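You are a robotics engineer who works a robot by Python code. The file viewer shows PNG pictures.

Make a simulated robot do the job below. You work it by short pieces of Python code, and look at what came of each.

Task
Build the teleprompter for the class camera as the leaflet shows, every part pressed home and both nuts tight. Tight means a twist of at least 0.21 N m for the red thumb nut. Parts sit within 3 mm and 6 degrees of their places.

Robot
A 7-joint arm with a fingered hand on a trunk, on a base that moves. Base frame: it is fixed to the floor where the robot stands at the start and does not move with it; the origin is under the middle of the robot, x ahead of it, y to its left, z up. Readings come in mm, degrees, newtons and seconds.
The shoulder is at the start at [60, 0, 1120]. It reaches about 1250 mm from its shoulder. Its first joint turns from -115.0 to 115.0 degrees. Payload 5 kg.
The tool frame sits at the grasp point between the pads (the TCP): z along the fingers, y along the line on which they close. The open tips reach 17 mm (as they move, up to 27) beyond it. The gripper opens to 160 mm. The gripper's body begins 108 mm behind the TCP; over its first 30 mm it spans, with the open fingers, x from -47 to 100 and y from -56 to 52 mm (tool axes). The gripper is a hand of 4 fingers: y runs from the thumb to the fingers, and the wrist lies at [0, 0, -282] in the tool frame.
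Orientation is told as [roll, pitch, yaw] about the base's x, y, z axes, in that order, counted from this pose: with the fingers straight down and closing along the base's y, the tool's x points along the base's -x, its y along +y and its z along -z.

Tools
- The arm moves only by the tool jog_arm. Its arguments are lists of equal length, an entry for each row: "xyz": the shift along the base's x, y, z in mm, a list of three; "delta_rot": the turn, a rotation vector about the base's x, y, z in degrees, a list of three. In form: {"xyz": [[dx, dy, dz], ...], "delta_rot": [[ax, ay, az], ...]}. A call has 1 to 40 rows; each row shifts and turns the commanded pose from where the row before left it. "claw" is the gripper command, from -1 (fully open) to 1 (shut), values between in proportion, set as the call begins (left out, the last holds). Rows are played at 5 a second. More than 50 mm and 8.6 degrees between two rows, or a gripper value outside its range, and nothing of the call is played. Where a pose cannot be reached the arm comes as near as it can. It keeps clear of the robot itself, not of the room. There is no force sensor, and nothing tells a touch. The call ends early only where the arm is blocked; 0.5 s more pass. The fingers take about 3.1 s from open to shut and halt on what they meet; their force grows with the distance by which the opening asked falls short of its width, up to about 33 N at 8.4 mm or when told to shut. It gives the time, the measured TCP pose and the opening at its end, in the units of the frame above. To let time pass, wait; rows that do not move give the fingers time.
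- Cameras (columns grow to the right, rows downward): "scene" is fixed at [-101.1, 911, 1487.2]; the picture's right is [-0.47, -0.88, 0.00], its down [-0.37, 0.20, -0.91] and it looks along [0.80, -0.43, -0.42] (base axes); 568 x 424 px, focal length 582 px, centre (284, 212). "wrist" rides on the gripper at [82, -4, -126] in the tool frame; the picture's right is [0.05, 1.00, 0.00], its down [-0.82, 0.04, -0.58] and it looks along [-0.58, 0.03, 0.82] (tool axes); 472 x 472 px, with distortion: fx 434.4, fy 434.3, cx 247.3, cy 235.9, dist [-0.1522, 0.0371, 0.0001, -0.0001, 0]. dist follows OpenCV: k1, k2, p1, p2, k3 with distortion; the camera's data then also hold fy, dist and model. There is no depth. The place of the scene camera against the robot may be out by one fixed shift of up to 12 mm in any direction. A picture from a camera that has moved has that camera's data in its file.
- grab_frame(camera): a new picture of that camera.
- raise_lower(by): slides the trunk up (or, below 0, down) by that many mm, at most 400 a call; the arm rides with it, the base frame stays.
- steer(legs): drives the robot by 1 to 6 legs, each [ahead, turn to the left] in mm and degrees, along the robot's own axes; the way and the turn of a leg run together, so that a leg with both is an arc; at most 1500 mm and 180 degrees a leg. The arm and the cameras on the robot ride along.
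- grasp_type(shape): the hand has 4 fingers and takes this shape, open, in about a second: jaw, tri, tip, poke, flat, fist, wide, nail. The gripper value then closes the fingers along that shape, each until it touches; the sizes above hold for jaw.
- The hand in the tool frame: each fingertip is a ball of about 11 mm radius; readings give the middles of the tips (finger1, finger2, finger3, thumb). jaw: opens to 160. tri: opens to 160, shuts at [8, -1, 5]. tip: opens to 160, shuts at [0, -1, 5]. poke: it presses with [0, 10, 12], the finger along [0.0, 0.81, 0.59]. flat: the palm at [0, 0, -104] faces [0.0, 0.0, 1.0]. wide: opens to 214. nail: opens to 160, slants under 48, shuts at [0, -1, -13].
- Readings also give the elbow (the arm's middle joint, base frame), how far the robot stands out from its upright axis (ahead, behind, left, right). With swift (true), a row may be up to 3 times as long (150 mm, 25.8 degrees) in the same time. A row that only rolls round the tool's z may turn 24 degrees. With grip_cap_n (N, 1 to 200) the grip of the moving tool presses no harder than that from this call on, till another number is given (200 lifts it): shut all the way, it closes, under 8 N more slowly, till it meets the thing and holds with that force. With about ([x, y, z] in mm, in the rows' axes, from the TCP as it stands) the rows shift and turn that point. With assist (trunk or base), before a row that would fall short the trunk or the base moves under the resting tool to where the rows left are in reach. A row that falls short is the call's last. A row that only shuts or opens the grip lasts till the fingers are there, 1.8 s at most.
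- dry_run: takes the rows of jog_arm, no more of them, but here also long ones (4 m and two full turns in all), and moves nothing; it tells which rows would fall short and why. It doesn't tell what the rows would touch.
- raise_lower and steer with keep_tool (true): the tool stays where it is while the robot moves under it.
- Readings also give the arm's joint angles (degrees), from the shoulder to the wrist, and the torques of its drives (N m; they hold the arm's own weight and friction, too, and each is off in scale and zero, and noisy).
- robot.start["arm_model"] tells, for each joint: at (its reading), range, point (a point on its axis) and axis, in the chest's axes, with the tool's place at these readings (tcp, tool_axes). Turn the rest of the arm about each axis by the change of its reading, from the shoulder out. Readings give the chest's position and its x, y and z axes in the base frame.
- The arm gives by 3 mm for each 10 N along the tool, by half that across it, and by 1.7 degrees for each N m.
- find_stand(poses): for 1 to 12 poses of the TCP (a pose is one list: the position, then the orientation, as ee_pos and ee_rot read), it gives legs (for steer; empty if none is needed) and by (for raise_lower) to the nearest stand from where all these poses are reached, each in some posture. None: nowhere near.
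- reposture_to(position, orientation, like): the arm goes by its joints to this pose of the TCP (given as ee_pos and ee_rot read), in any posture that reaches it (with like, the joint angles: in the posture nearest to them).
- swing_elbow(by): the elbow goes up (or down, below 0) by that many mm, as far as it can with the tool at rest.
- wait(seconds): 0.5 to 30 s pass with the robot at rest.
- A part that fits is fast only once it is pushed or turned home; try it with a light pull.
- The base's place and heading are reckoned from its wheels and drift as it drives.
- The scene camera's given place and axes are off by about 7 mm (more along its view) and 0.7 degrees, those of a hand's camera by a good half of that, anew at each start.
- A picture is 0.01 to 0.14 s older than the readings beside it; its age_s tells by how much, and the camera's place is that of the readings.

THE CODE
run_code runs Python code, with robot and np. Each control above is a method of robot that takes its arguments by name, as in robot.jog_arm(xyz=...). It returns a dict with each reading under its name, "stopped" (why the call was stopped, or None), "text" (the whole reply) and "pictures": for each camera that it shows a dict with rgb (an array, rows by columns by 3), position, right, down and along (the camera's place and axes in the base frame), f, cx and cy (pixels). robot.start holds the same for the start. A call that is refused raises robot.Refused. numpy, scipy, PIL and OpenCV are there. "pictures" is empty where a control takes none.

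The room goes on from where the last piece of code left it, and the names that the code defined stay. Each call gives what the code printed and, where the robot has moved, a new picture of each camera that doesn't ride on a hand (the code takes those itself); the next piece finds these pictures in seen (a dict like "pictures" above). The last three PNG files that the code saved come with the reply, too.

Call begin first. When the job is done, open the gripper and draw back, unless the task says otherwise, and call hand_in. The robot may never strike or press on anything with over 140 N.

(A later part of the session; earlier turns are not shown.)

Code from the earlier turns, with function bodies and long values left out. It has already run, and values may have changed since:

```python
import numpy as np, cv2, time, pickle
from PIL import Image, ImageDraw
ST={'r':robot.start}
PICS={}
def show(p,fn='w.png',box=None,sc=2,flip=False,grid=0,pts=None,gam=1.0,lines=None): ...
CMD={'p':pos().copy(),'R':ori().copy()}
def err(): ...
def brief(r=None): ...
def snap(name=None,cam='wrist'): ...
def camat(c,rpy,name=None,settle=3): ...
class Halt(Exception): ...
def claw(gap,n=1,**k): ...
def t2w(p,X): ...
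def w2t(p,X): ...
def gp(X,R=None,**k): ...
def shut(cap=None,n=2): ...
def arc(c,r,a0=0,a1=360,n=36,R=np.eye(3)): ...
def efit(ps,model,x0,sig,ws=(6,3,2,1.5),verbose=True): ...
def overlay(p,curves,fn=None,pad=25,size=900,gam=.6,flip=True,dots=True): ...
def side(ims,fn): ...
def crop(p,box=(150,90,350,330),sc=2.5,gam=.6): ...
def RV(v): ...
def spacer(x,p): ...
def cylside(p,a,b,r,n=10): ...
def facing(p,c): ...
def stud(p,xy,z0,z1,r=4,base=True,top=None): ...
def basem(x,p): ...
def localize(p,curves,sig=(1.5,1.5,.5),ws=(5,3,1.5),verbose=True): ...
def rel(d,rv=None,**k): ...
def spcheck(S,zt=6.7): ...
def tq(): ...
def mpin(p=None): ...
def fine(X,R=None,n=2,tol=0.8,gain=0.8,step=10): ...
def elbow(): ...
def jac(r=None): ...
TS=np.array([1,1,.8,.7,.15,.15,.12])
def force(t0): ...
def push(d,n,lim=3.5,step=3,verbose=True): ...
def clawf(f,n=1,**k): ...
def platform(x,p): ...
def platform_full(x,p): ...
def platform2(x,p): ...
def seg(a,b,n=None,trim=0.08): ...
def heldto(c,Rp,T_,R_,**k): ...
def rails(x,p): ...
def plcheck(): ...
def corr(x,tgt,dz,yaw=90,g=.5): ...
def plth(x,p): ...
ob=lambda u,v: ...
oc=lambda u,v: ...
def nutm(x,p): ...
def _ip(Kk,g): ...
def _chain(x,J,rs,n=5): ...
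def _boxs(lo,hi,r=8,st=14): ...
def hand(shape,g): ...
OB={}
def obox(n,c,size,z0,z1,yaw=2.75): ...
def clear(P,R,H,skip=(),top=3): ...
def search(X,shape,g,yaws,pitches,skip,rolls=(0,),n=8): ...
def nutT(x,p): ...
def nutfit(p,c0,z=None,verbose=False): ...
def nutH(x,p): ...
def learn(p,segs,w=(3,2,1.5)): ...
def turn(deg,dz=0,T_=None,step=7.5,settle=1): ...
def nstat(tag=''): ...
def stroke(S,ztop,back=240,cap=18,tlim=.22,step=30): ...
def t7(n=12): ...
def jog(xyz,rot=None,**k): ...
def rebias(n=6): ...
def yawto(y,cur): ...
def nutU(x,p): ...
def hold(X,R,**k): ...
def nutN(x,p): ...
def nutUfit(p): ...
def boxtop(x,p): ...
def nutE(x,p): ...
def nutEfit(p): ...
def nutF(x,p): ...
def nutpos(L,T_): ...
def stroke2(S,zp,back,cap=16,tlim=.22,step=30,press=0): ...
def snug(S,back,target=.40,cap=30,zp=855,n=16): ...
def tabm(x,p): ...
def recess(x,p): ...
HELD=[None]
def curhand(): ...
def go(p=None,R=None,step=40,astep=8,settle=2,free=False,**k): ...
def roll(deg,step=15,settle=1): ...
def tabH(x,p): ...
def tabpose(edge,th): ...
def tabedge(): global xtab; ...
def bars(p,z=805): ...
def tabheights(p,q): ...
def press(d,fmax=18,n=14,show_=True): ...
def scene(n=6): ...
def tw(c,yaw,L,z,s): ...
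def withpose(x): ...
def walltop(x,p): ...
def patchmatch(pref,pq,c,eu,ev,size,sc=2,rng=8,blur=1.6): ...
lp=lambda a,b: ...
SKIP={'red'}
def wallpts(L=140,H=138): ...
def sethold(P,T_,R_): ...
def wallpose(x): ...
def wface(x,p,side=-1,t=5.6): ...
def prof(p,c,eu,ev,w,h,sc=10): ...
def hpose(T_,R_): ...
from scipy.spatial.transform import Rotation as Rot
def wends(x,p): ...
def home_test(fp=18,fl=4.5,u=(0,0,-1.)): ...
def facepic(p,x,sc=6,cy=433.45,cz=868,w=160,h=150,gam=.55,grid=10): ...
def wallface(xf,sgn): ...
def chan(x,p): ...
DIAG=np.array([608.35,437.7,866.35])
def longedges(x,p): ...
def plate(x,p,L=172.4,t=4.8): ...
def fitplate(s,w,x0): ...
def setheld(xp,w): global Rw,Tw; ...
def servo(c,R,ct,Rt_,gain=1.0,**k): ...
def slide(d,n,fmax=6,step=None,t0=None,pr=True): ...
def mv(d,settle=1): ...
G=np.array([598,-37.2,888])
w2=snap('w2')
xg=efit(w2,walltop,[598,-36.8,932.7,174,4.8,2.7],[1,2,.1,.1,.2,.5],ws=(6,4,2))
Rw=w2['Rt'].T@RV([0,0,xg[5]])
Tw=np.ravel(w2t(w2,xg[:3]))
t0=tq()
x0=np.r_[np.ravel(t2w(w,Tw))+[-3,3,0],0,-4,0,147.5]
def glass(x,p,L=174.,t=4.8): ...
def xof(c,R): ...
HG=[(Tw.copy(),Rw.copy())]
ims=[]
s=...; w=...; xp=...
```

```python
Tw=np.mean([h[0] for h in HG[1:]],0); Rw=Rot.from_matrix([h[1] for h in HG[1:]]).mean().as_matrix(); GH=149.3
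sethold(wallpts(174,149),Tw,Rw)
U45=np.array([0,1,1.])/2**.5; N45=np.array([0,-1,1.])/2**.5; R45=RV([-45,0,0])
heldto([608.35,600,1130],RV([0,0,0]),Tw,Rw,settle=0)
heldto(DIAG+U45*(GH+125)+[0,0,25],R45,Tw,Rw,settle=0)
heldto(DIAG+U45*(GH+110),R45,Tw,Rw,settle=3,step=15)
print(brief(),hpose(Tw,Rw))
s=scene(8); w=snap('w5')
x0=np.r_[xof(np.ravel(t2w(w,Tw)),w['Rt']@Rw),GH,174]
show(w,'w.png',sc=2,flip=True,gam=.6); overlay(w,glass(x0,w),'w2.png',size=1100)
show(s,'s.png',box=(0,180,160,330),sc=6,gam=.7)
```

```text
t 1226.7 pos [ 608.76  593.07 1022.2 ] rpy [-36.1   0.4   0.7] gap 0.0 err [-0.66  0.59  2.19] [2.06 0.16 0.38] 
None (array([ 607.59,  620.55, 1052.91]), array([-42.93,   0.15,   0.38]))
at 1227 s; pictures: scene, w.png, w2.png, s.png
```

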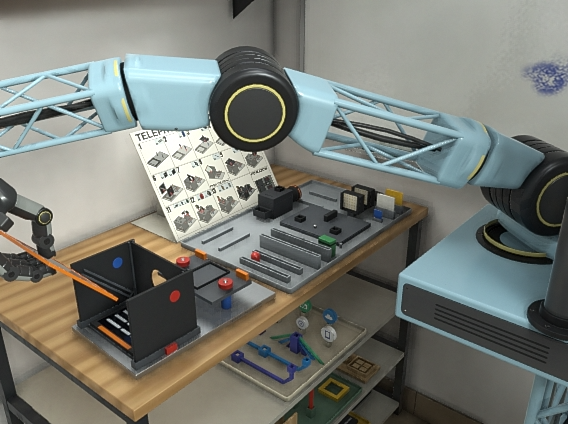

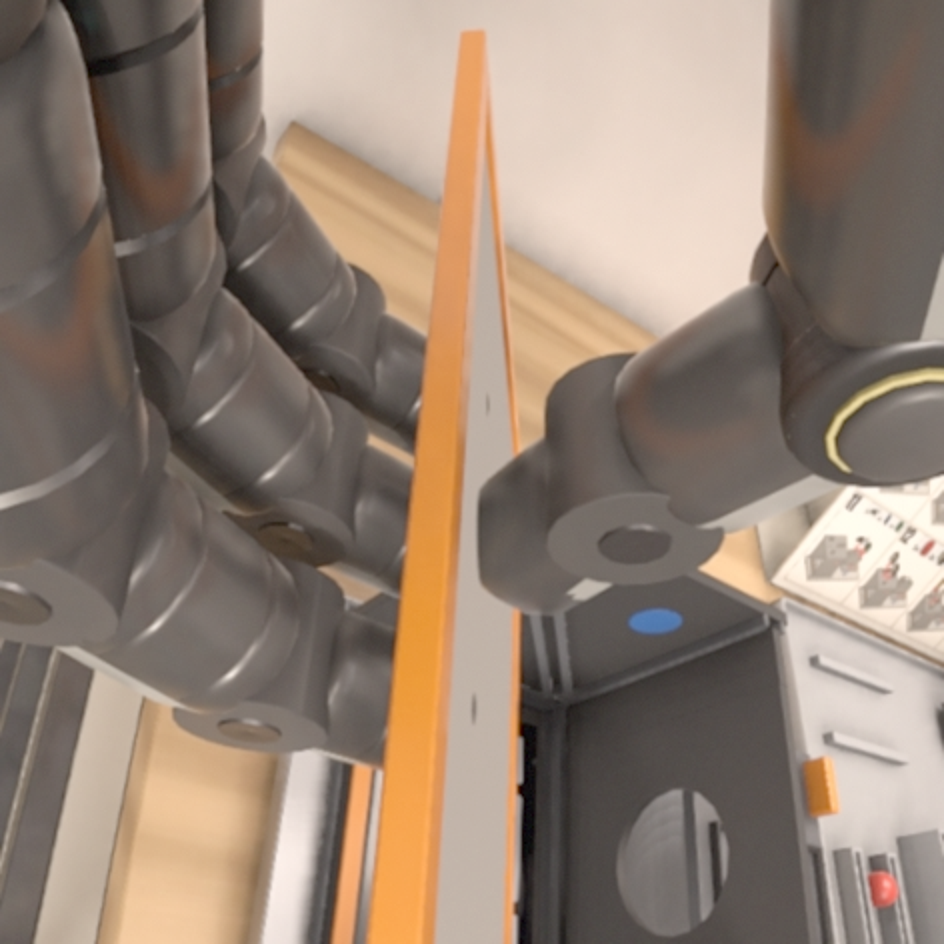

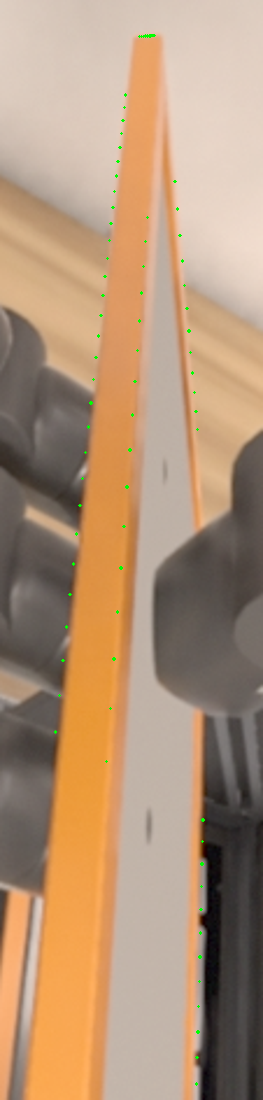

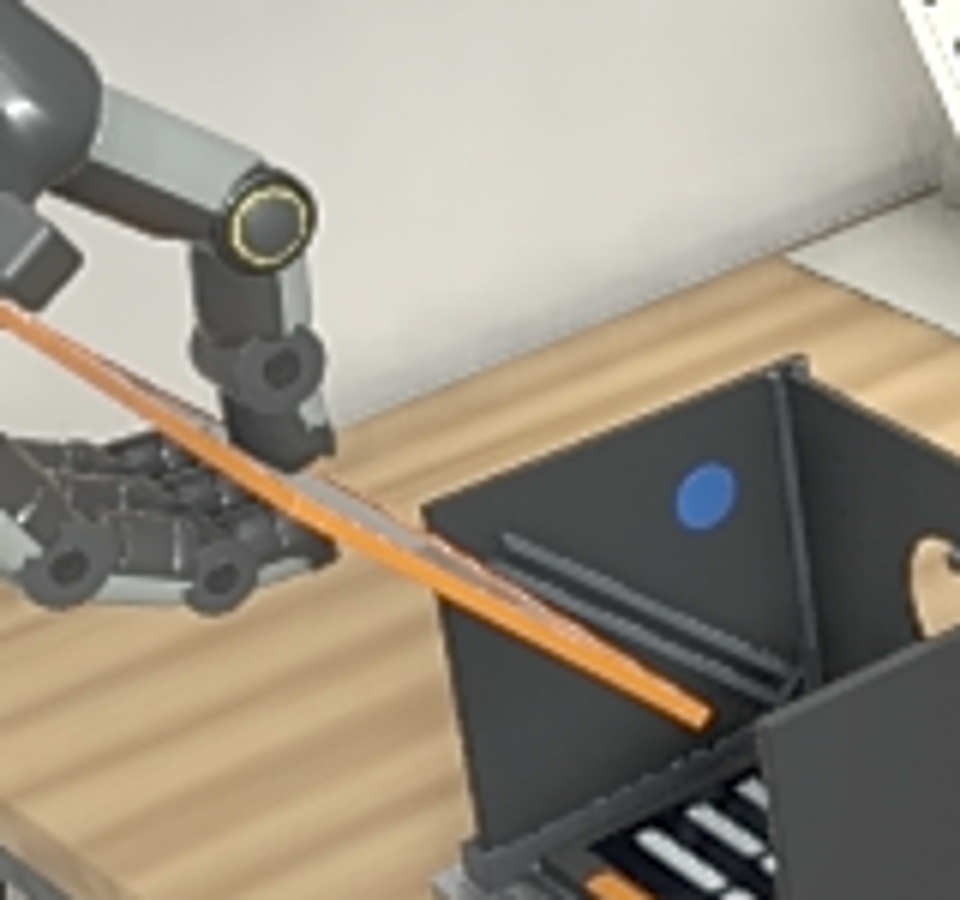

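```python
print(ST['r']['joint angles'])
def gl_scene(x,p,L=174.,t=4.8):
    c,R=wallpose(x); H=x[6]; W=lambda a,b,h:c+R@np.array([a*L/2,b*t/2,-h*H])
    if p['cam']!='scene': return glass(x,p)
    return [seg(W(-1,1,.1),W(-1,1,1),24),seg(W(-1,-1,1),W(1,-1,1),20),seg(W(-1,1,1),W(-1,-1,1),5,.25)]
def gmeas(verbose=True):
    global s,w,xp,Tw,Rw
    s=scene(8); w=snap('w5')
    x0=np.r_[xof(np.ravel(t2w(w,Tw)),w['Rt']@Rw),GH,174]
    xw=efit([w],glass,x0,[.05,.5,.5,.3,.7,.02,.02,.02],ws=(3,2,1.5),verbose=False); c,R=wallpose(xw)
    xs=efit([s],gl_scene,xw,[1,1,1,.1,.1,.05,.02,.02],ws=(3,2,1.5),verbose=False); c2,R2=wallpose(xs)
    for nm,cc,RR in (('wrist',c,R),('scene',c2,R2)):
        o=[]
        for a in (-87,87):
            b=cc+RR@[a,0,-GH]-DIAG; o.append([b[0]-a,b@U45,b@N45])
        print(nm,'near/far corner (dx,s,n)',np.round(o,1).tolist(),xof(cc,RR)[3:])
    return xw,xs
xw,xs=gmeas(); setheld(xw,w)
servo(*wallpose(xw),DIAG+U45*(GH+104),R45)
xw,xs=gmeas()
overlay(s,gl_scene(xs,s),'s.png',size=1000,pad=30); show(w,'w.png',sc=2,flip=True,gam=.6)
```

```text
[-53.9, 65.4, -8.6, 35.0, -15.0, 107.8, -41.3]
wrist near/far corner (dx,s,n) [[0.9, 110.5, -1.6], [0.9, 111.7, -3.1]] [  0.68 -43.01   0.11]
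scene near/far corner (dx,s,n) [[0.6, 110.2, -3.6], [0.6, 111.1, -4.8]] [  0.57 -42.87   0.11]
held [  1.06   3.71 -40.9 ] [ 173.01    0.09 -179.71]
wrist near/far corner (dx,s,n) [[0.5, 104.3, -1.3], [0.5, 105.4, -1.3]] [  0.02 -44.25  -0.34]
scene near/far corner (dx,s,n) [[-0.4, 103.9, -3.1], [-0.4, 104.1, -2.3]] [ -0.38 -44.24  -0.34]
at 1228 s; pictures: scene, s.png, w.png
```

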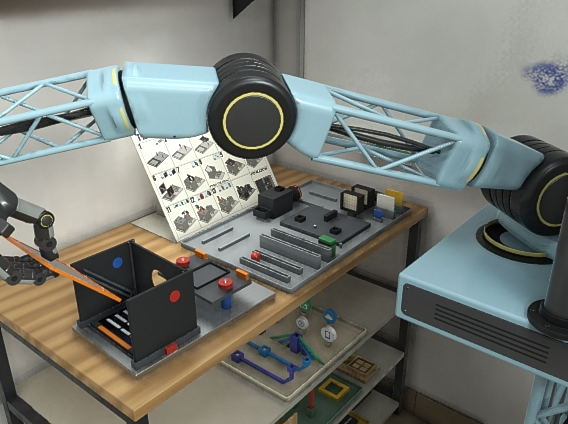

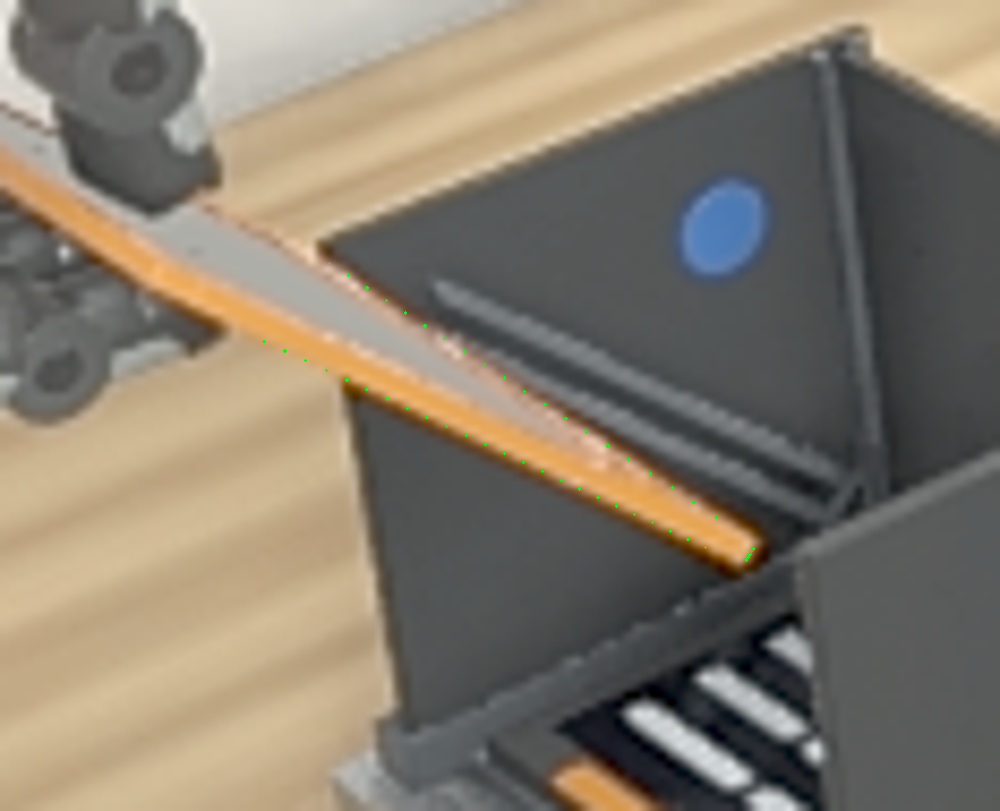

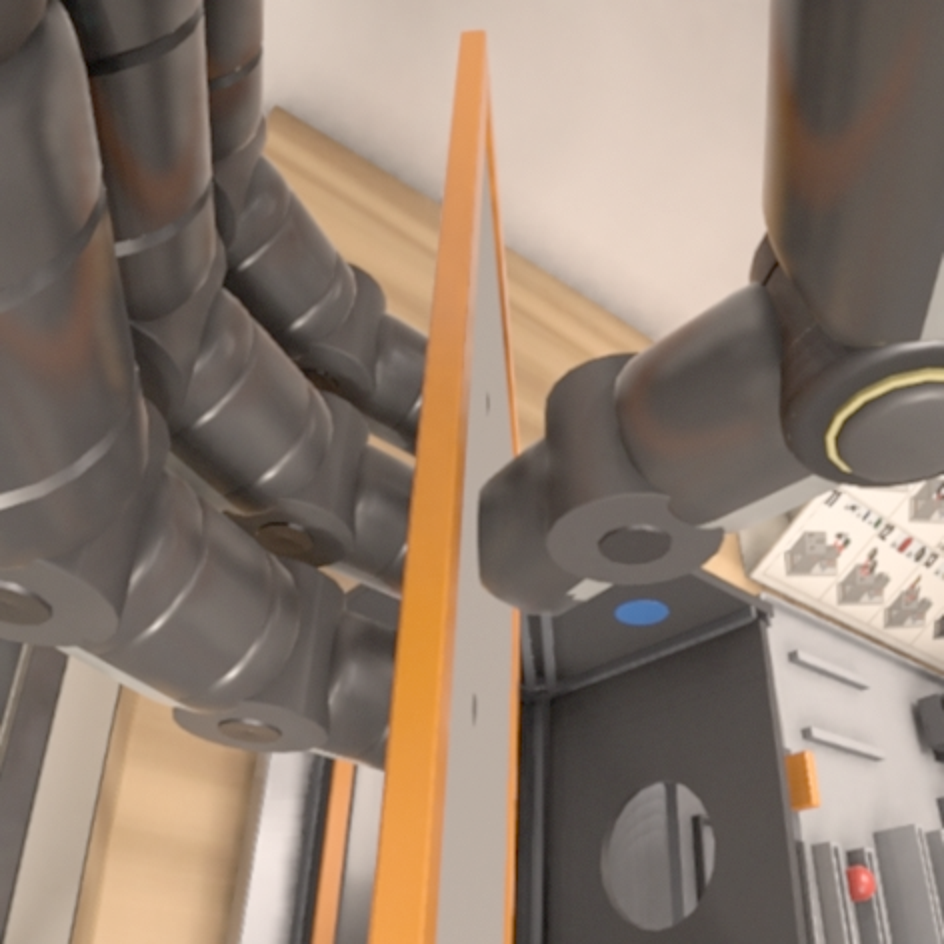

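```python
Ryz=np.array([[0,0,1.],[1,0,0],[0,1,0]])
xd=efit(PICS['H3'],lambda x,p:[arc([696.3,x[0],x[1]],x[2],R=Ryz)],[408.3,899,11.2],[2,2,1],ws=(3,2))
def hoodfeat():
    xf=690.65
    C=[arc([696.3,xd[0],xd[1]],xd[2],R=Ryz)]
    C+=[seg([xf,380.6,835],[xf,380.6,925],16)]
    C+=[seg([702.5,365,934.4],[702.5,400,934.4],10)]
    C+=[seg([540,371.2,934.3],[685,371.2,934.3],20)]
    d=lambda o,a,b:seg(np.r_[xf,DIAG[1:]]+U45*a+N45*o,np.r_[xf,DIAG[1:]]+U45*b+N45*o,10,0)
    C+=[d(2.8,-50,10),d(7,-50,10)]
    C+=[arc([608.35,376.1,872.0],29.7,R=np.array([[1,0,0],[0,0,-1.],[0,1,0]]))]
    return C
import copy
w1=copy.deepcopy(w)
overlay(w1,hoodfeat(),'w.png',size=1000,gam=.5)
sh=localize(w1,hoodfeat()[:-1],sig=(1.5,1.5,1.5),ws=(4,2.5,1.5)); print(sh,sh@U45,sh@N45)
overlay(w1,hoodfeat(),'w2.png',size=1000,gam=.5)
```

```text
fit [408.42 899.61  11.07] med|res| 0.06 px, n 36/36
fit [ 1.04 -0.8  -2.41] med|res| 0.17 px, n 98/102
[ 1.04 -0.8  -2.41] -2.271909804081438 -1.1397030612317938
at 1228 s; pictures: w.png, w2.png
```

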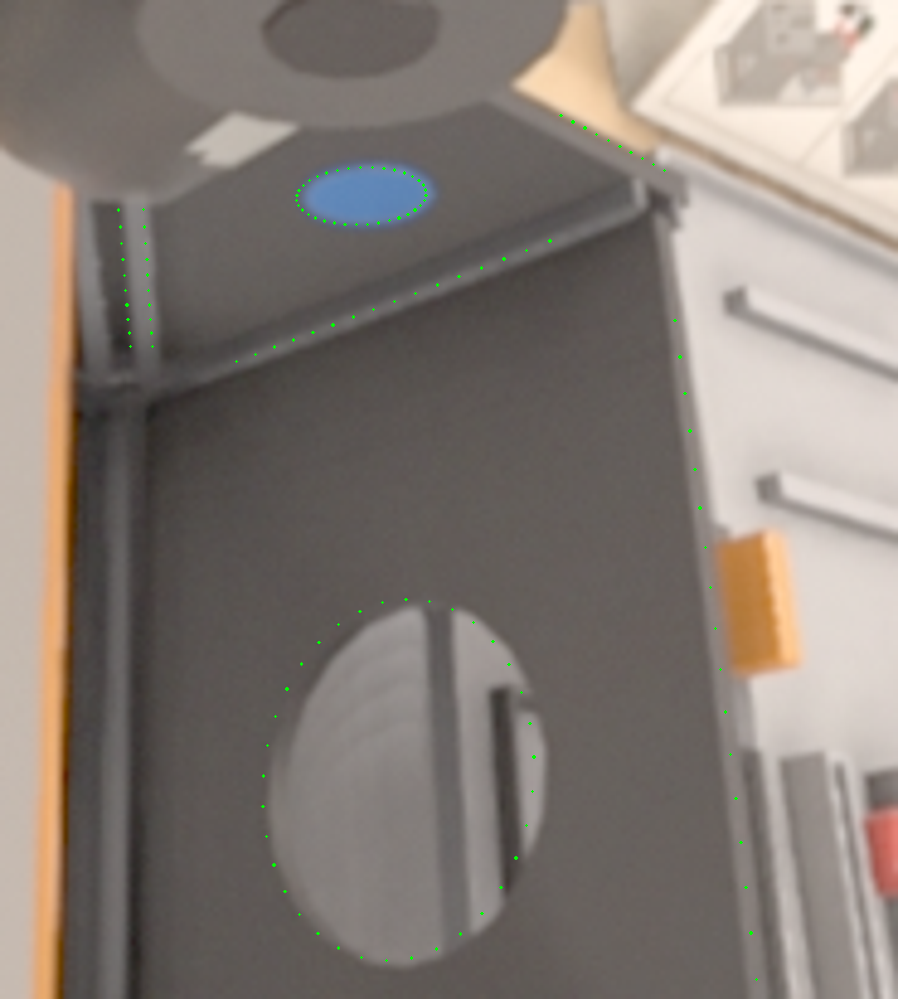

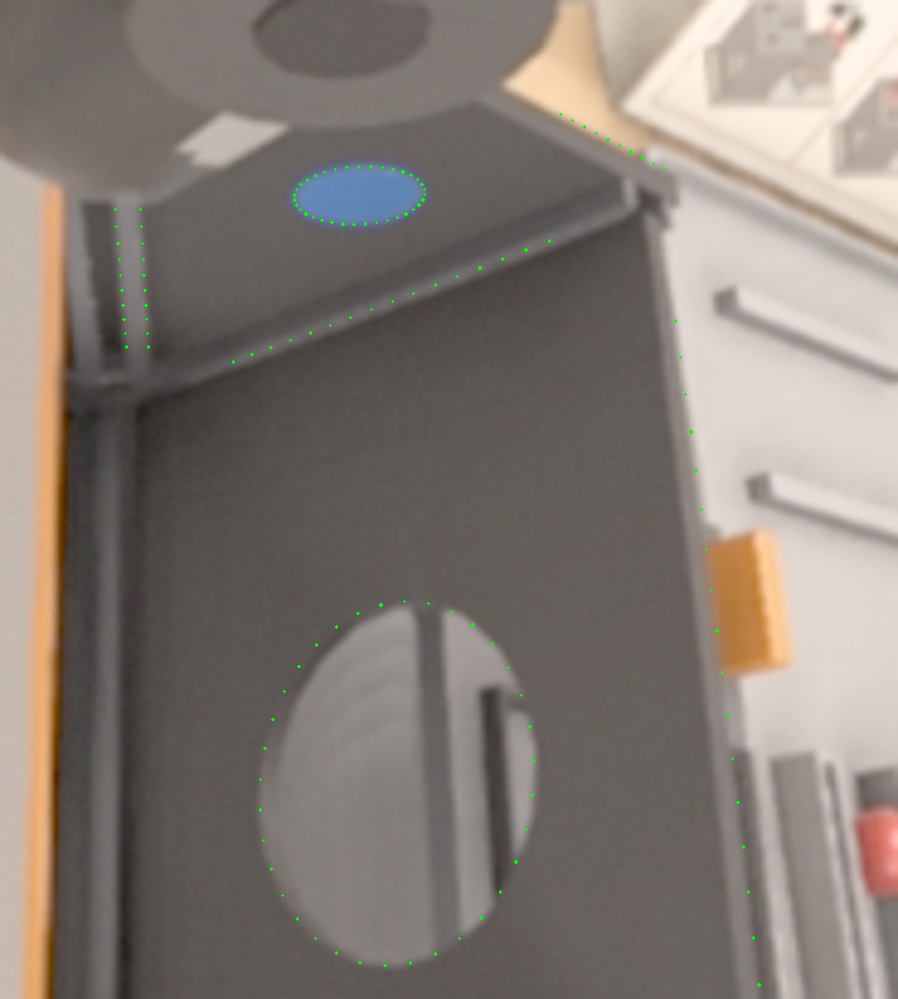

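```python
c,R=wallpose(xw); c=c+np.array([0.4,0,0])+N45*(-1.25)+U45*(-1.5)
servo(c,R,DIAG+U45*(GH+100),R45)
xw,xs=gmeas(); w1=copy.deepcopy(w); sh=localize(w1,hoodfeat()[:-1],sig=(1.5,1.5,1.5),ws=(4,2.5,1.5)); print(sh[0],sh@U45,sh@N45)
```

```text
wrist near/far corner (dx,s,n) [[0.1, 102.6, 1.0], [0.1, 101.8, 1.2]] [ -0.11 -45.15   0.21]
scene near/far corner (dx,s,n) [[-1.2, 102.4, -0.2], [-1.2, 100.6, 1.0]] [ -0.55 -45.18   0.21]
fit [ 0.34 -0.78 -1.33] med|res| 0.16 px, n 94/102
0.34290182757209764 -1.4897585887370917 -0.38888446961972684
at 1228 s; pictures: scene
```

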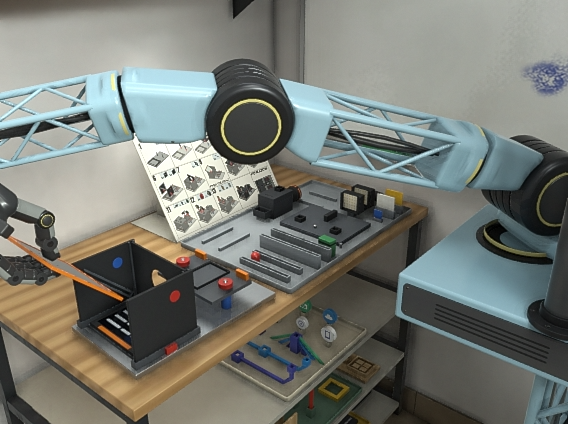

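```python
rel(-N45*.4+[-.2,0,0],free=True,settle=0)
print(slide(-U45*2.5,8,fmax=4))
xw,xs=gmeas(); w1=copy.deepcopy(w); sh=localize(w1,hoodfeat()[:-1],sig=(1.5,1.5,1.5),ws=(4,2.5,1.5)); print(sh[0],sh@U45,sh@N45)
show(s,'s.png',box=(0,200,180,350),sc=6,gam=.7)
```

```text
[ 609.1  613.7 1042. ] [-0.5 -0.5  0. ]
[ 609.5  611.6 1038.8] [-0.   0.  -0.1]
[ 608.5  610.2 1038.2] [-0.5  0.5  1.2]
[ 608.8  609.  1037.4] [0.8 2.4 2.1]
[ 609.4  608.1 1037.8] [1.2 3.7 3.4]
True
wrist near/far corner (dx,s,n) [[0.8, 91.6, -0.0], [0.8, 90.8, -0.8]] [  0.34 -44.32   0.49]
scene near/far corner (dx,s,n) [[-0.7, 91.1, -0.3], [-0.7, 90.2, -0.9]] [  0.27 -44.32   0.49]
fit [ 0.8  -1.28 -1.29] med|res| 0.35 px, n 95/102
0.8002061806599676 -1.8213274282762095 -0.00842434475152563
at 1232 s; pictures: scene, s.png
```

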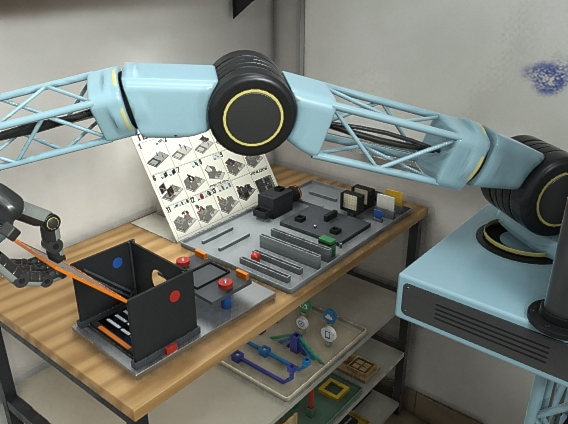

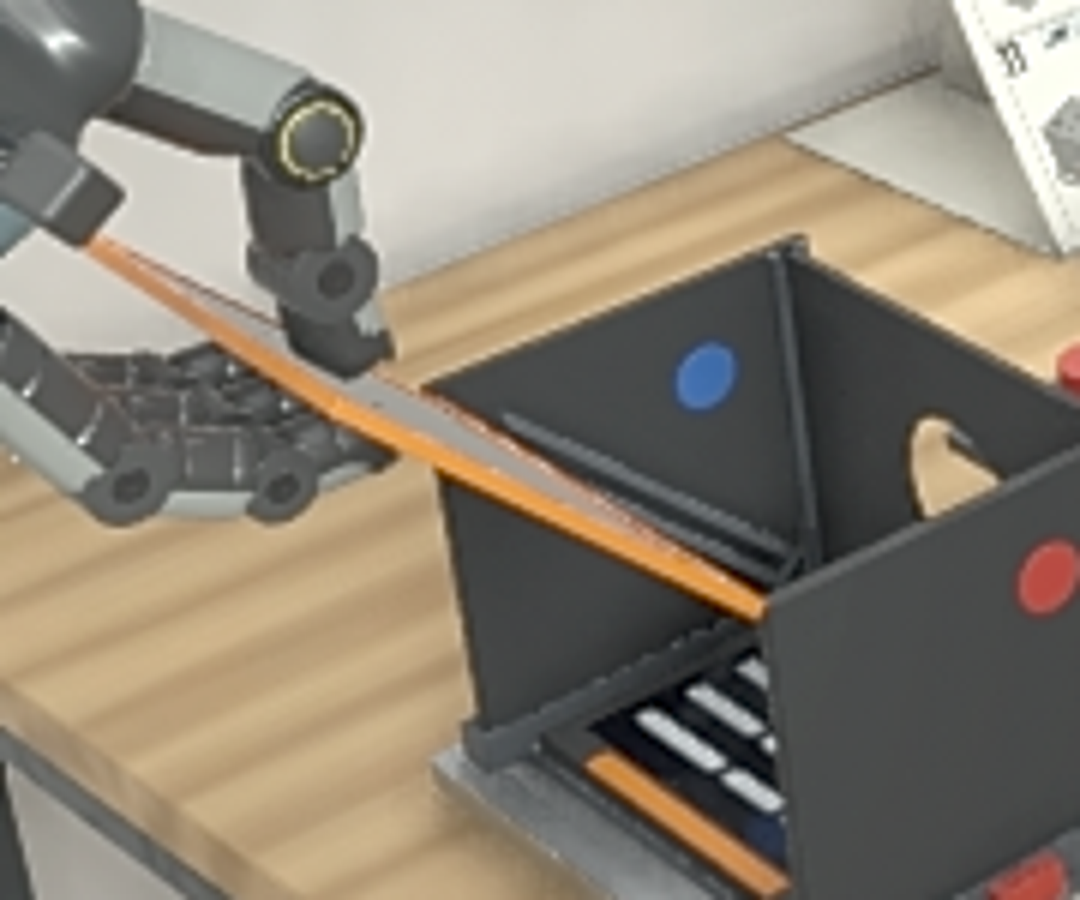

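```python
def tqa(n=6):
    o=[]
    for i in range(n): jog([[0,0,0]]); o.append(tq())
    return np.mean(o,0)
def wrench(d):
    J,A=jac(); M=np.c_[J,A]/TS[:,None]; return np.linalg.lstsq(M,-d/TS,rcond=None)[0]
ta=tqa(4); wa=snap('wa')
rel(U45*7,free=True,step=3,settle=3); tb=tqa(4); wb=snap('wb')
W=wrench(ta-tb); print(ta-tb,W,'torque about n',W[3:]@N45)
J,A=jac()
for a in (-87,87):
    r=(np.ravel(Tw)+Rw@[a,0,-GH]); r=CMD['R']@r/1000
    M=(J+A@np.array([[0,-r[2],r[1]],[r[2],0,-r[0]],[-r[1],r[0],0]]))/TS[:,None]
    f,res,_,_=np.linalg.lstsq(M,-(ta-tb)/TS,rcond=None); print(a,f,res)
side([crop(wa,(160,20,320,472),2.0), crop(wb,(160,20,320,472),2.0)],'w.png')
```

```text
[ 0.78  2.65 -0.45  2.03 -0.05  0.3  -0.05] [ 2.31  4.67  3.09 -0.2   0.36 -0.35] torque about n -0.5024590792819958
-87 [1.46 3.63 3.02] [0.15]
87 [-0.23  2.81  2.45] [2.73]
at 1235 s; pictures: scene, w.png
```

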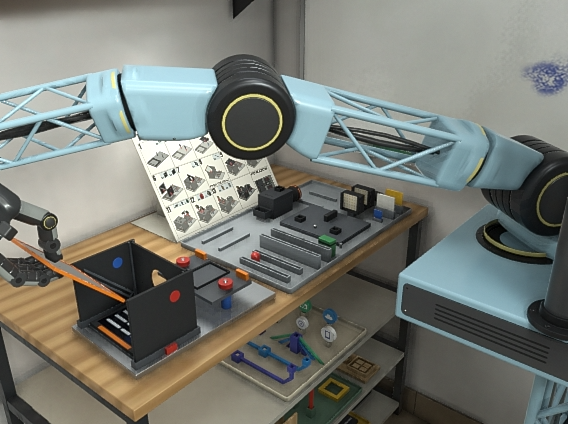

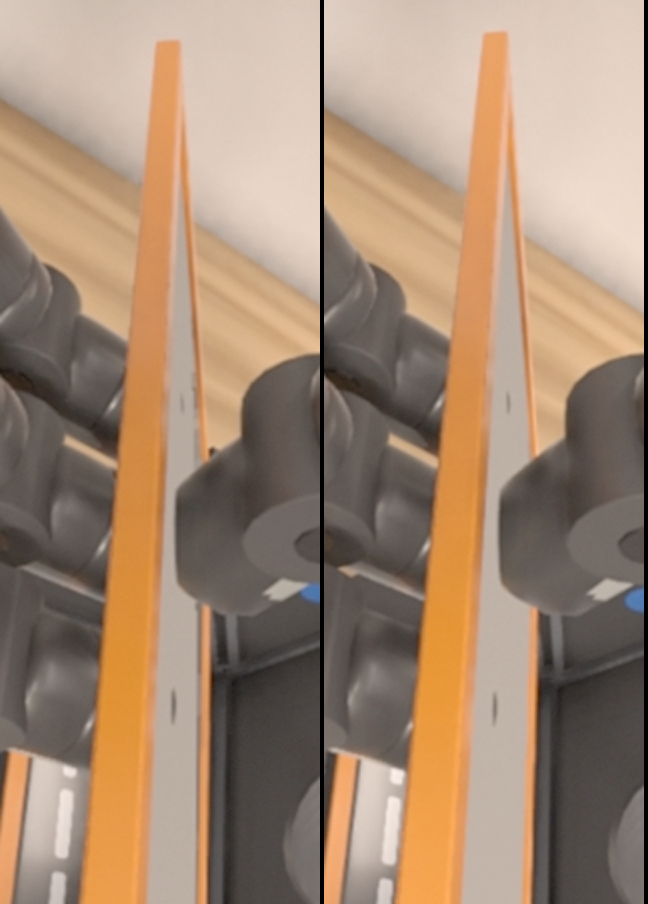

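```python
rel([1.5,0,0],free=True,settle=2)
print(slide(-U45*2.5,7,fmax=4))
xw,xs=gmeas()
show(s,'s.png',box=(0,200,180,350),sc=6,gam=.7)
```

```text
[ 610.4  608.9 1039.2] [-0.9 -0.1 -0.2]
[ 610.   607.3 1036.8] [-0.3 -0.1  0.2]
[ 610.8  606.1 1033.5] [-0.3  0.2  0.1]
[ 611.2  605.6 1031.6] [-0.6  0.4  0.2]
[ 610.8  601.8 1031. ] [-0.2  0.1  0.4]
[ 609.3  601.3 1029.1] [-0.   0.8 -0.2]
[ 611.2  597.9 1027.5] [-0.6  0.7  0.8]
False
wrist near/far corner (dx,s,n) [[1.4, 78.7, -3.2], [1.4, 77.4, -2.8]] [ -0.18 -44.02   0.3 ]
scene near/far corner (dx,s,n) [[0.8, 79.6, -1.7], [0.8, 77.3, -0.4]] [ -0.64 -44.9    0.3 ]
at 1240 s; pictures: scene, s.png
```

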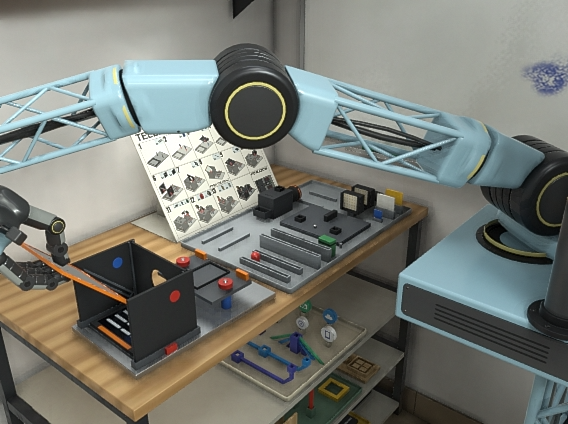

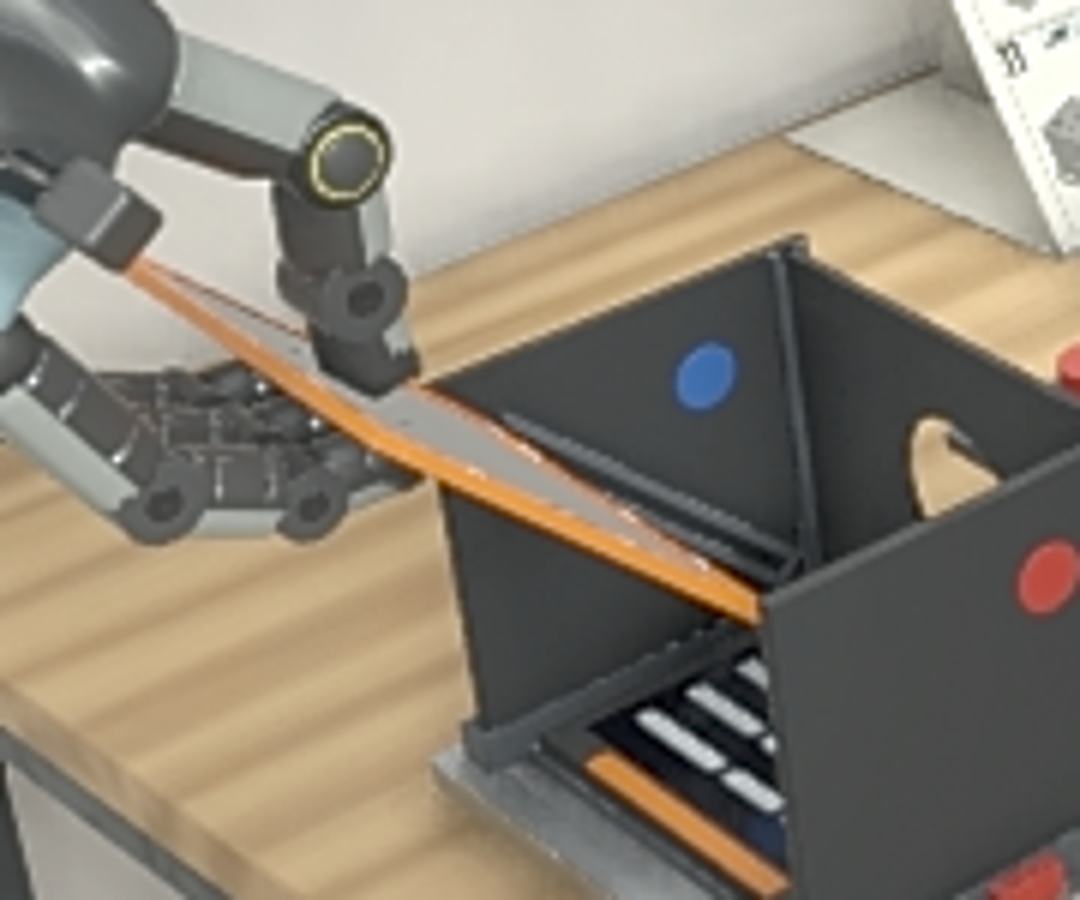

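```python
c,R=wallpose(xw); b=c+R@[0,0,-GH]
servo(c+N45*.6,R,DIAG+U45*(GH+76)+[1.0,0,0],R45,gain=.85)
xw,xs=gmeas(); w1=copy.deepcopy(w); sh=localize(w1,hoodfeat()[:-1],sig=(1.5,1.5,1.5),ws=(4,2.5,1.5)); print(sh[0],sh@U45,sh@N45)
print(slide(-U45*2.5,9,fmax=4))
xw,xs=gmeas()
show(s,'s.png',box=(0,200,180,350),sc=6,gam=.7); show(w,'w.png',sc=2,flip=True,gam=.6)
```

```text
wrist near/far corner (dx,s,n) [[0.2, 76.9, -0.4], [0.2, 76.4, -0.7]] [  0.15 -44.75   0.27]
scene near/far corner (dx,s,n) [[-0.6, 75.5, 0.8], [-0.6, 74.9, 0.5]] [  0.11 -45.63   0.27]
fit [ 1.06 -0.18 -1.19] med|res| 0.18 px, n 81/102
1.0620431585168566 -0.9673551927012675 -0.7139378682093247
[ 609.6  596.7 1025. ] [ 0.7 -0.3  0.2]
[ 609.3  593.8 1022.1] [ 0.5 -1.  -0.5]
[ 610.1  592.5 1020.1] [ 0.5 -0.9 -0.8]
[ 609.   590.9 1020.1] [0.7 0.1 0.1]
[ 609.9  588.8 1018. ] [-0.1 -0.3  0.1]
[ 609.3  587.6 1015.6] [ 0.7 -0.4 -0.6]
[ 608.8  584.4 1011.6] [ 0.8 -0.3 -0.1]
[ 610.   583.5 1012.1] [ 0.3 -0.   0.5]
[ 609.7  580.9 1010.4] [ 0.8 -0.1  0.4]
False
wrist near/far corner (dx,s,n) [[1.3, 53.2, 3.5], [1.3, 53.4, 2.4]] [  0.5  -45.74   0.29]
scene near/far corner (dx,s,n) [[1.1, 50.8, 0.6], [1.1, 51.0, -0.4]] [  0.48 -45.68   0.29]
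at 1246 s; pictures: scene, s.png, w.png
```

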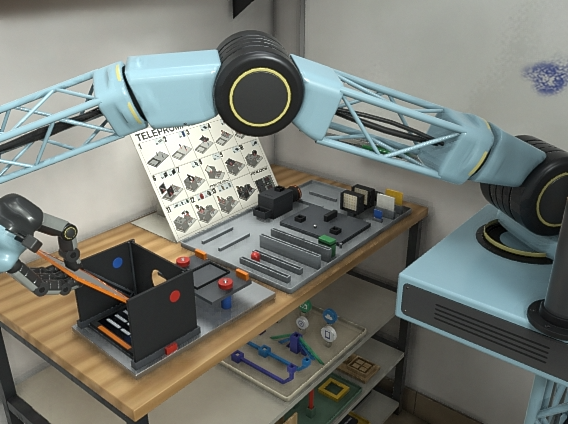

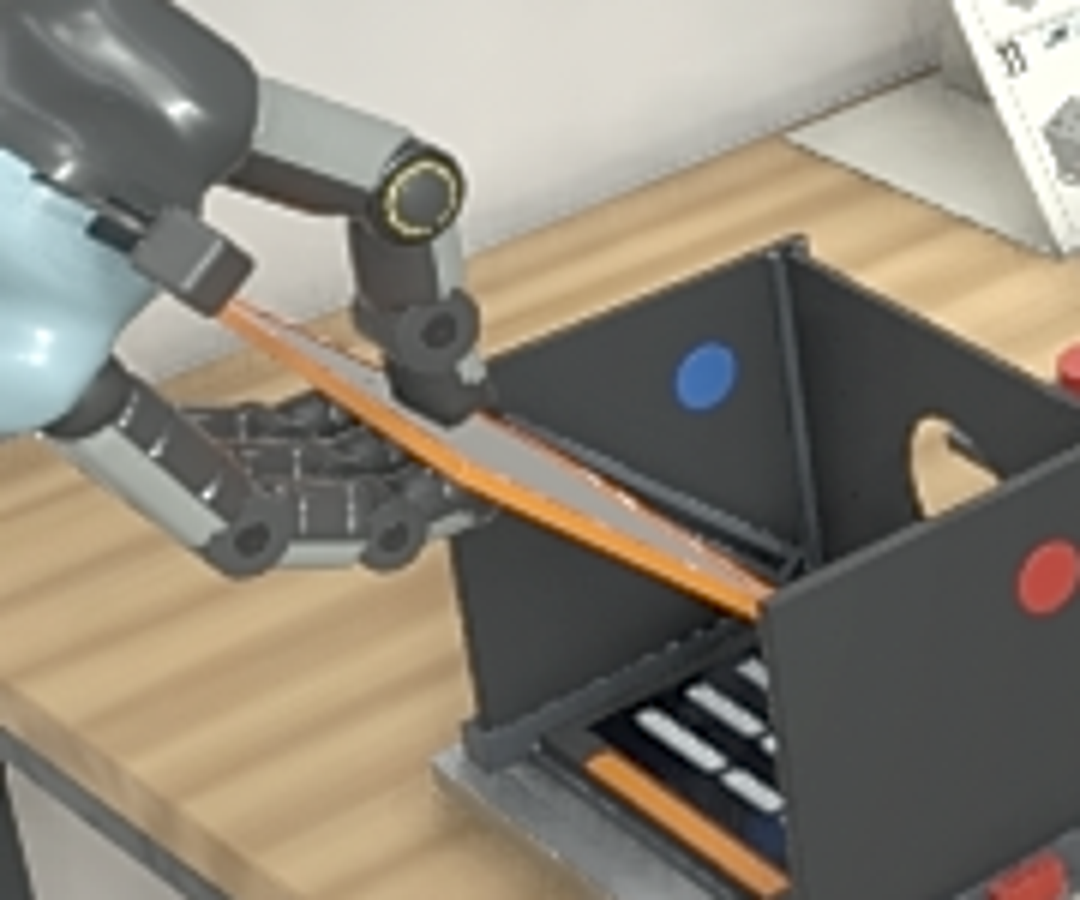

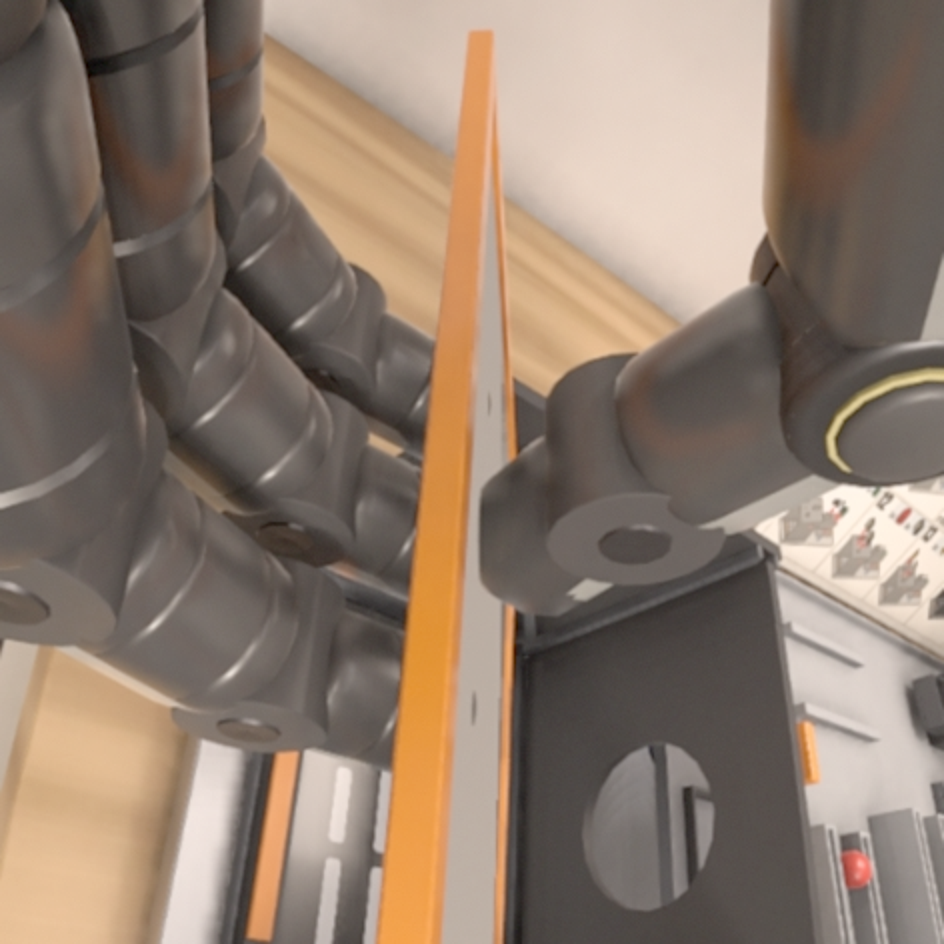

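```python
print(slide(-U45*7.5,4,fmax=5))
s=scene(8); w=snap('w5')
x0=np.r_[DIAG+U45*(GH+21.5),0,-45,0,GH,174]
c,R=wallpose(x0); W=lambda a,b,h:c+R@np.array([a*87,b*2.4,-h*GH])
overlay(s,[seg(W(1,-1,.5),W(1,-1,1),12,0),seg(W(1,-1,1),W(-1,-1,1),30,0),seg(W(-1,1,0),W(-1,1,1),30,0)],'s.png',size=1100,gam=.7)
show(w,'w.png',sc=2,flip=True,gam=.6)
```

```text
[ 610.2  576.3 1004.3] [-0.1 -0.2 -0.4]
[608.2 569.9 999. ] [-0.6  0.1  0.2]
[608.6 565.5 994.9] [-0.8  0.1  0.6]
[607.8 560.2 989.1] [-0.6  1.3  1.3]
False
at 1249 s; pictures: scene, s.png, w.png
```

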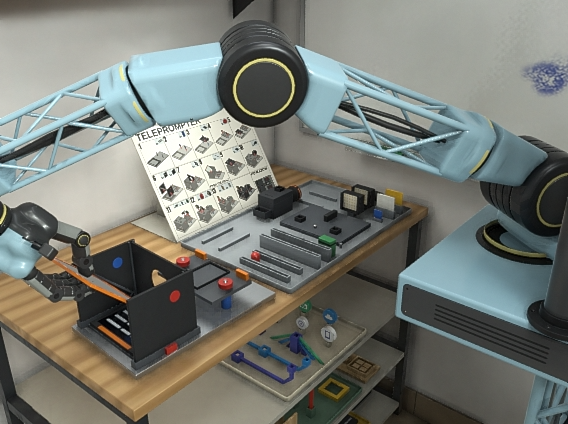

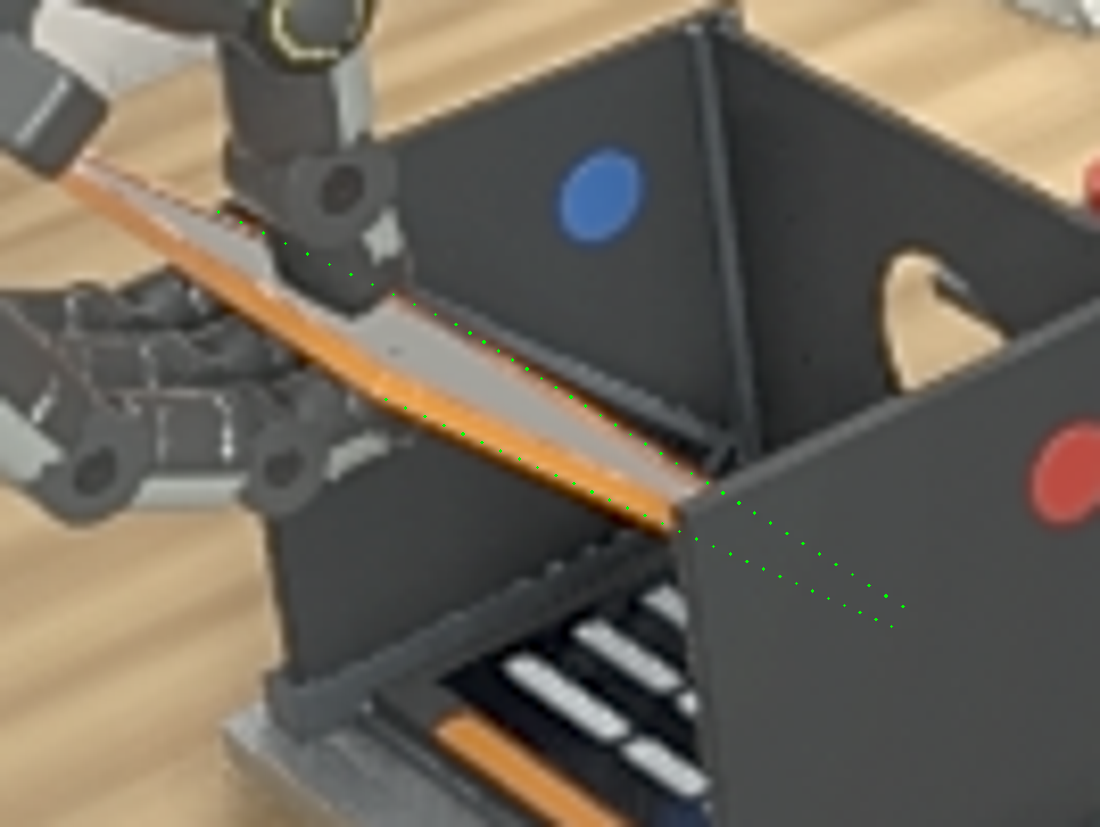

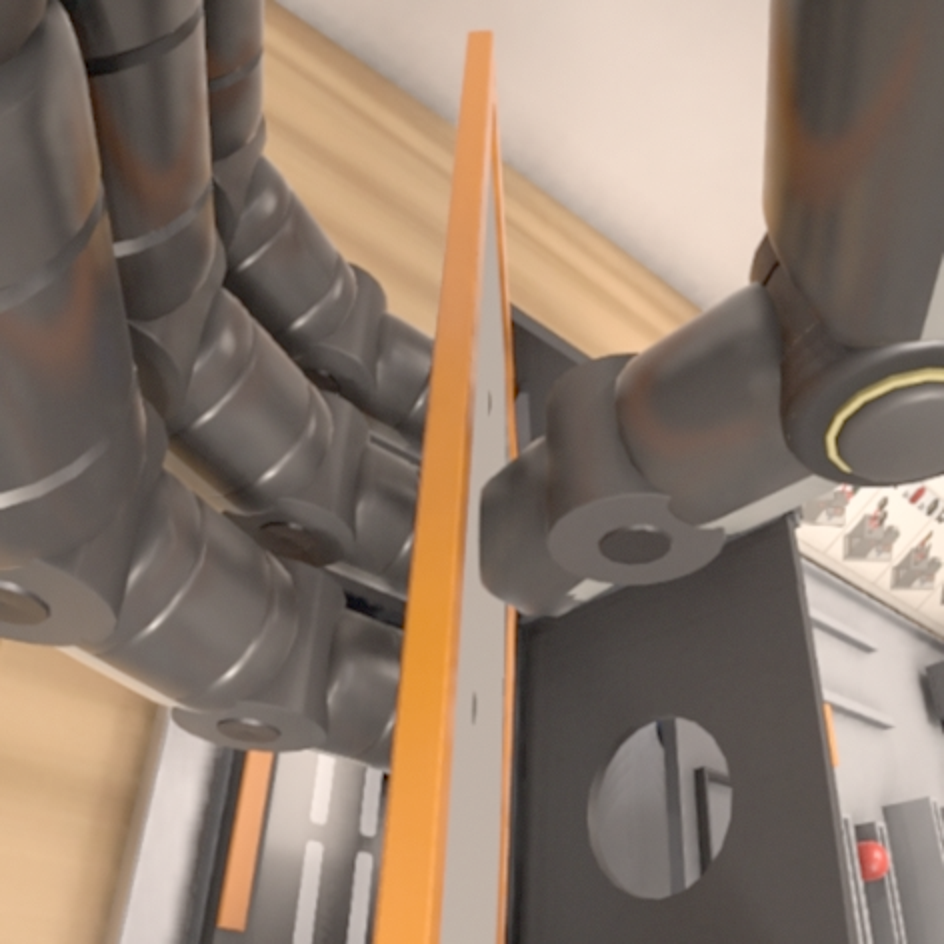

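```python
P=CMD['p']-U45*90; print(clear(P,CMD['R'],curhand(),{'glass'},3)); HELD[0]=None; print(clear(P,CMD['R'],curhand(),{'glass'},3))
t0=tq()
for i in range(10):
    t1=tq(); rel(-U45*8,step=4,free=True,settle=1); f=force(t0)[:3]; d=hpose(Tw,Rw)[0]-DIAG; print(round(d[0],1),round(d@U45-GH,1),round(d@N45,1),'F',f[0].round(1),(f@U45).round(1),(f@N45).round(1))
    if np.linalg.norm(f)>8: break
```

```text
[(np.float64(-5.7), 'red', 'held'), (np.float64(-4.8), 'blue', 'held'), (np.float64(7.8), 'back', 'held')]
[(np.float64(39.5), 'blue', 'f3'), (np.float64(41.4), 'red', 'f1'), (np.float64(65.1), 'tablet', 'f3')]
0.6 13.5 -0.1 F -0.6 -0.3 0.4
1.5 6.5 0.7 F 0.0 0.2 0.2
0.4 -0.1 -1.2 F -0.1 0.5 0.2
1.5 -8.9 -0.3 F 0.3 0.8 -0.2
1.2 -17.7 -0.7 F 0.4 0.7 0.3
0.8 -24.8 -0.4 F 0.7 1.0 -0.0
0.5 -32.6 -0.3 F 0.8 1.3 -0.1
1.4 -40.6 -0.5 F 1.3 1.7 -2.4
0.8 -49.9 -1.1 F 0.3 1.2 -0.7
-0.3 -56.7 -0.4 F 3.0 3.0 -0.8
at 1259 s; pictures: scene
```

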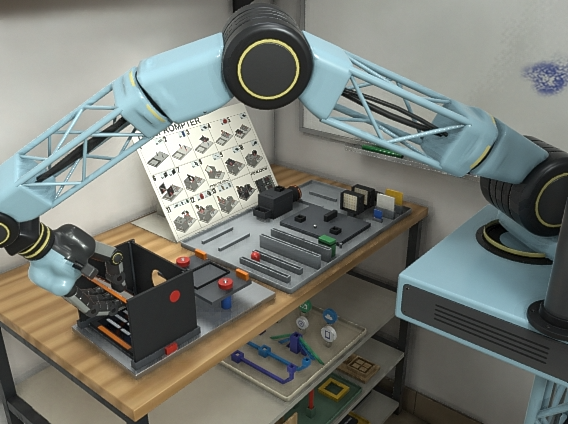

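```python
def mv(d,settle=1):
    jog([list(d)]+[[0,0,0]]*settle)
def home_test(u=(0,0,-1.),fp=16,fl=4.5,n=16,st=1.4,pull=True,maxup=3):
    u=np.array(u,float); t0=tq(); out=[]; p0=mpin()
    for i in range(n):
        mv(u*st); f=-force(t0)[:3]@u; out.append((round(float((mpin()-p0)@u),1),round(float(f),1)))
        if f>fp: break
    print('press',out); mv([0,0,0],2); pe=mpin(); out=[]
    if pull:
      for j in range(i+6):
        mv(-u*st); f=-force(t0)[:3]@u; d=(mpin()-pe)@u; out.append((round(float(d),1),round(float(f),1)))
        if f<-fl or d<-maxup: break
      print('pull',out)
    return t0
t0=home_test(-U45,15)
d=hpose(Tw,Rw)[0]-DIAG; print(round(d[0],1),round(d@U45-GH,1),round(d@N45,1),err())
```

```text
press [(2.0, -0.2), (3.6, -0.5), (4.6, -0.9), (5.7, -0.6), (7.7, 0.7), (8.3, 1.5), (8.8, 3.7), (8.9, 6.6), (9.0, 8.7), (8.9, 12.8), (9.1, 14.8), (9.4, 18.7)]
pull [(-0.1, 15.7), (-0.2, 13.5), (-0.2, 11.5), (-0.3, 9.6), (-0.4, 4.9), (-0.3, 2.6), (-0.9, -0.4), (-3.5, -0.8)]
0.0 -61.9 0.1 (array([0.16, 0.31, 1.58]), array([2.24, 0.18, 0.53]))
at 1269 s; pictures: scene
```

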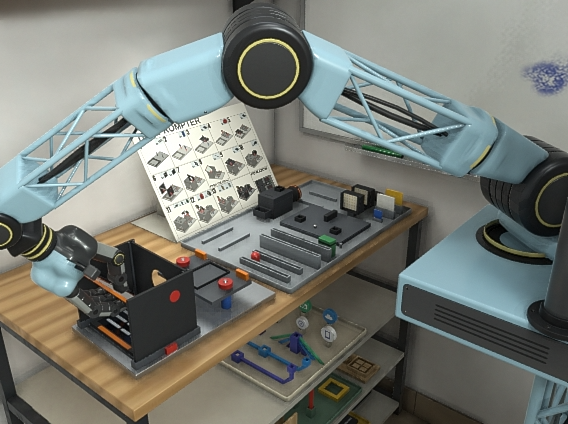

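```python
mv(-U45*3); mv(-U45*2.5); print(force(t0)[:3]@U45); mv(U45*1.5)
claw(28,4)
rel(U45*80,free=True,step=15); 
OB['glass']=(DIAG+U45*(-65.4+GH/2),np.array([87,2.5,GH/2]),R45); SKIP.clear()
rel([0,0,70]); gp([608,480,1060],[0,0,-90]); claw(150,6)
camat([608,560,1150],[0,0,-90],'H5'); show(PICS['H5'],'w.png',sc=2,flip=True,gam=.6)
s=scene(8); show(s,'s.png',box=(50,220,230,380),sc=6,gam=.7)
```

```text
9.428097156343613
at 1284 s; pictures: scene, w.png, s.png
```

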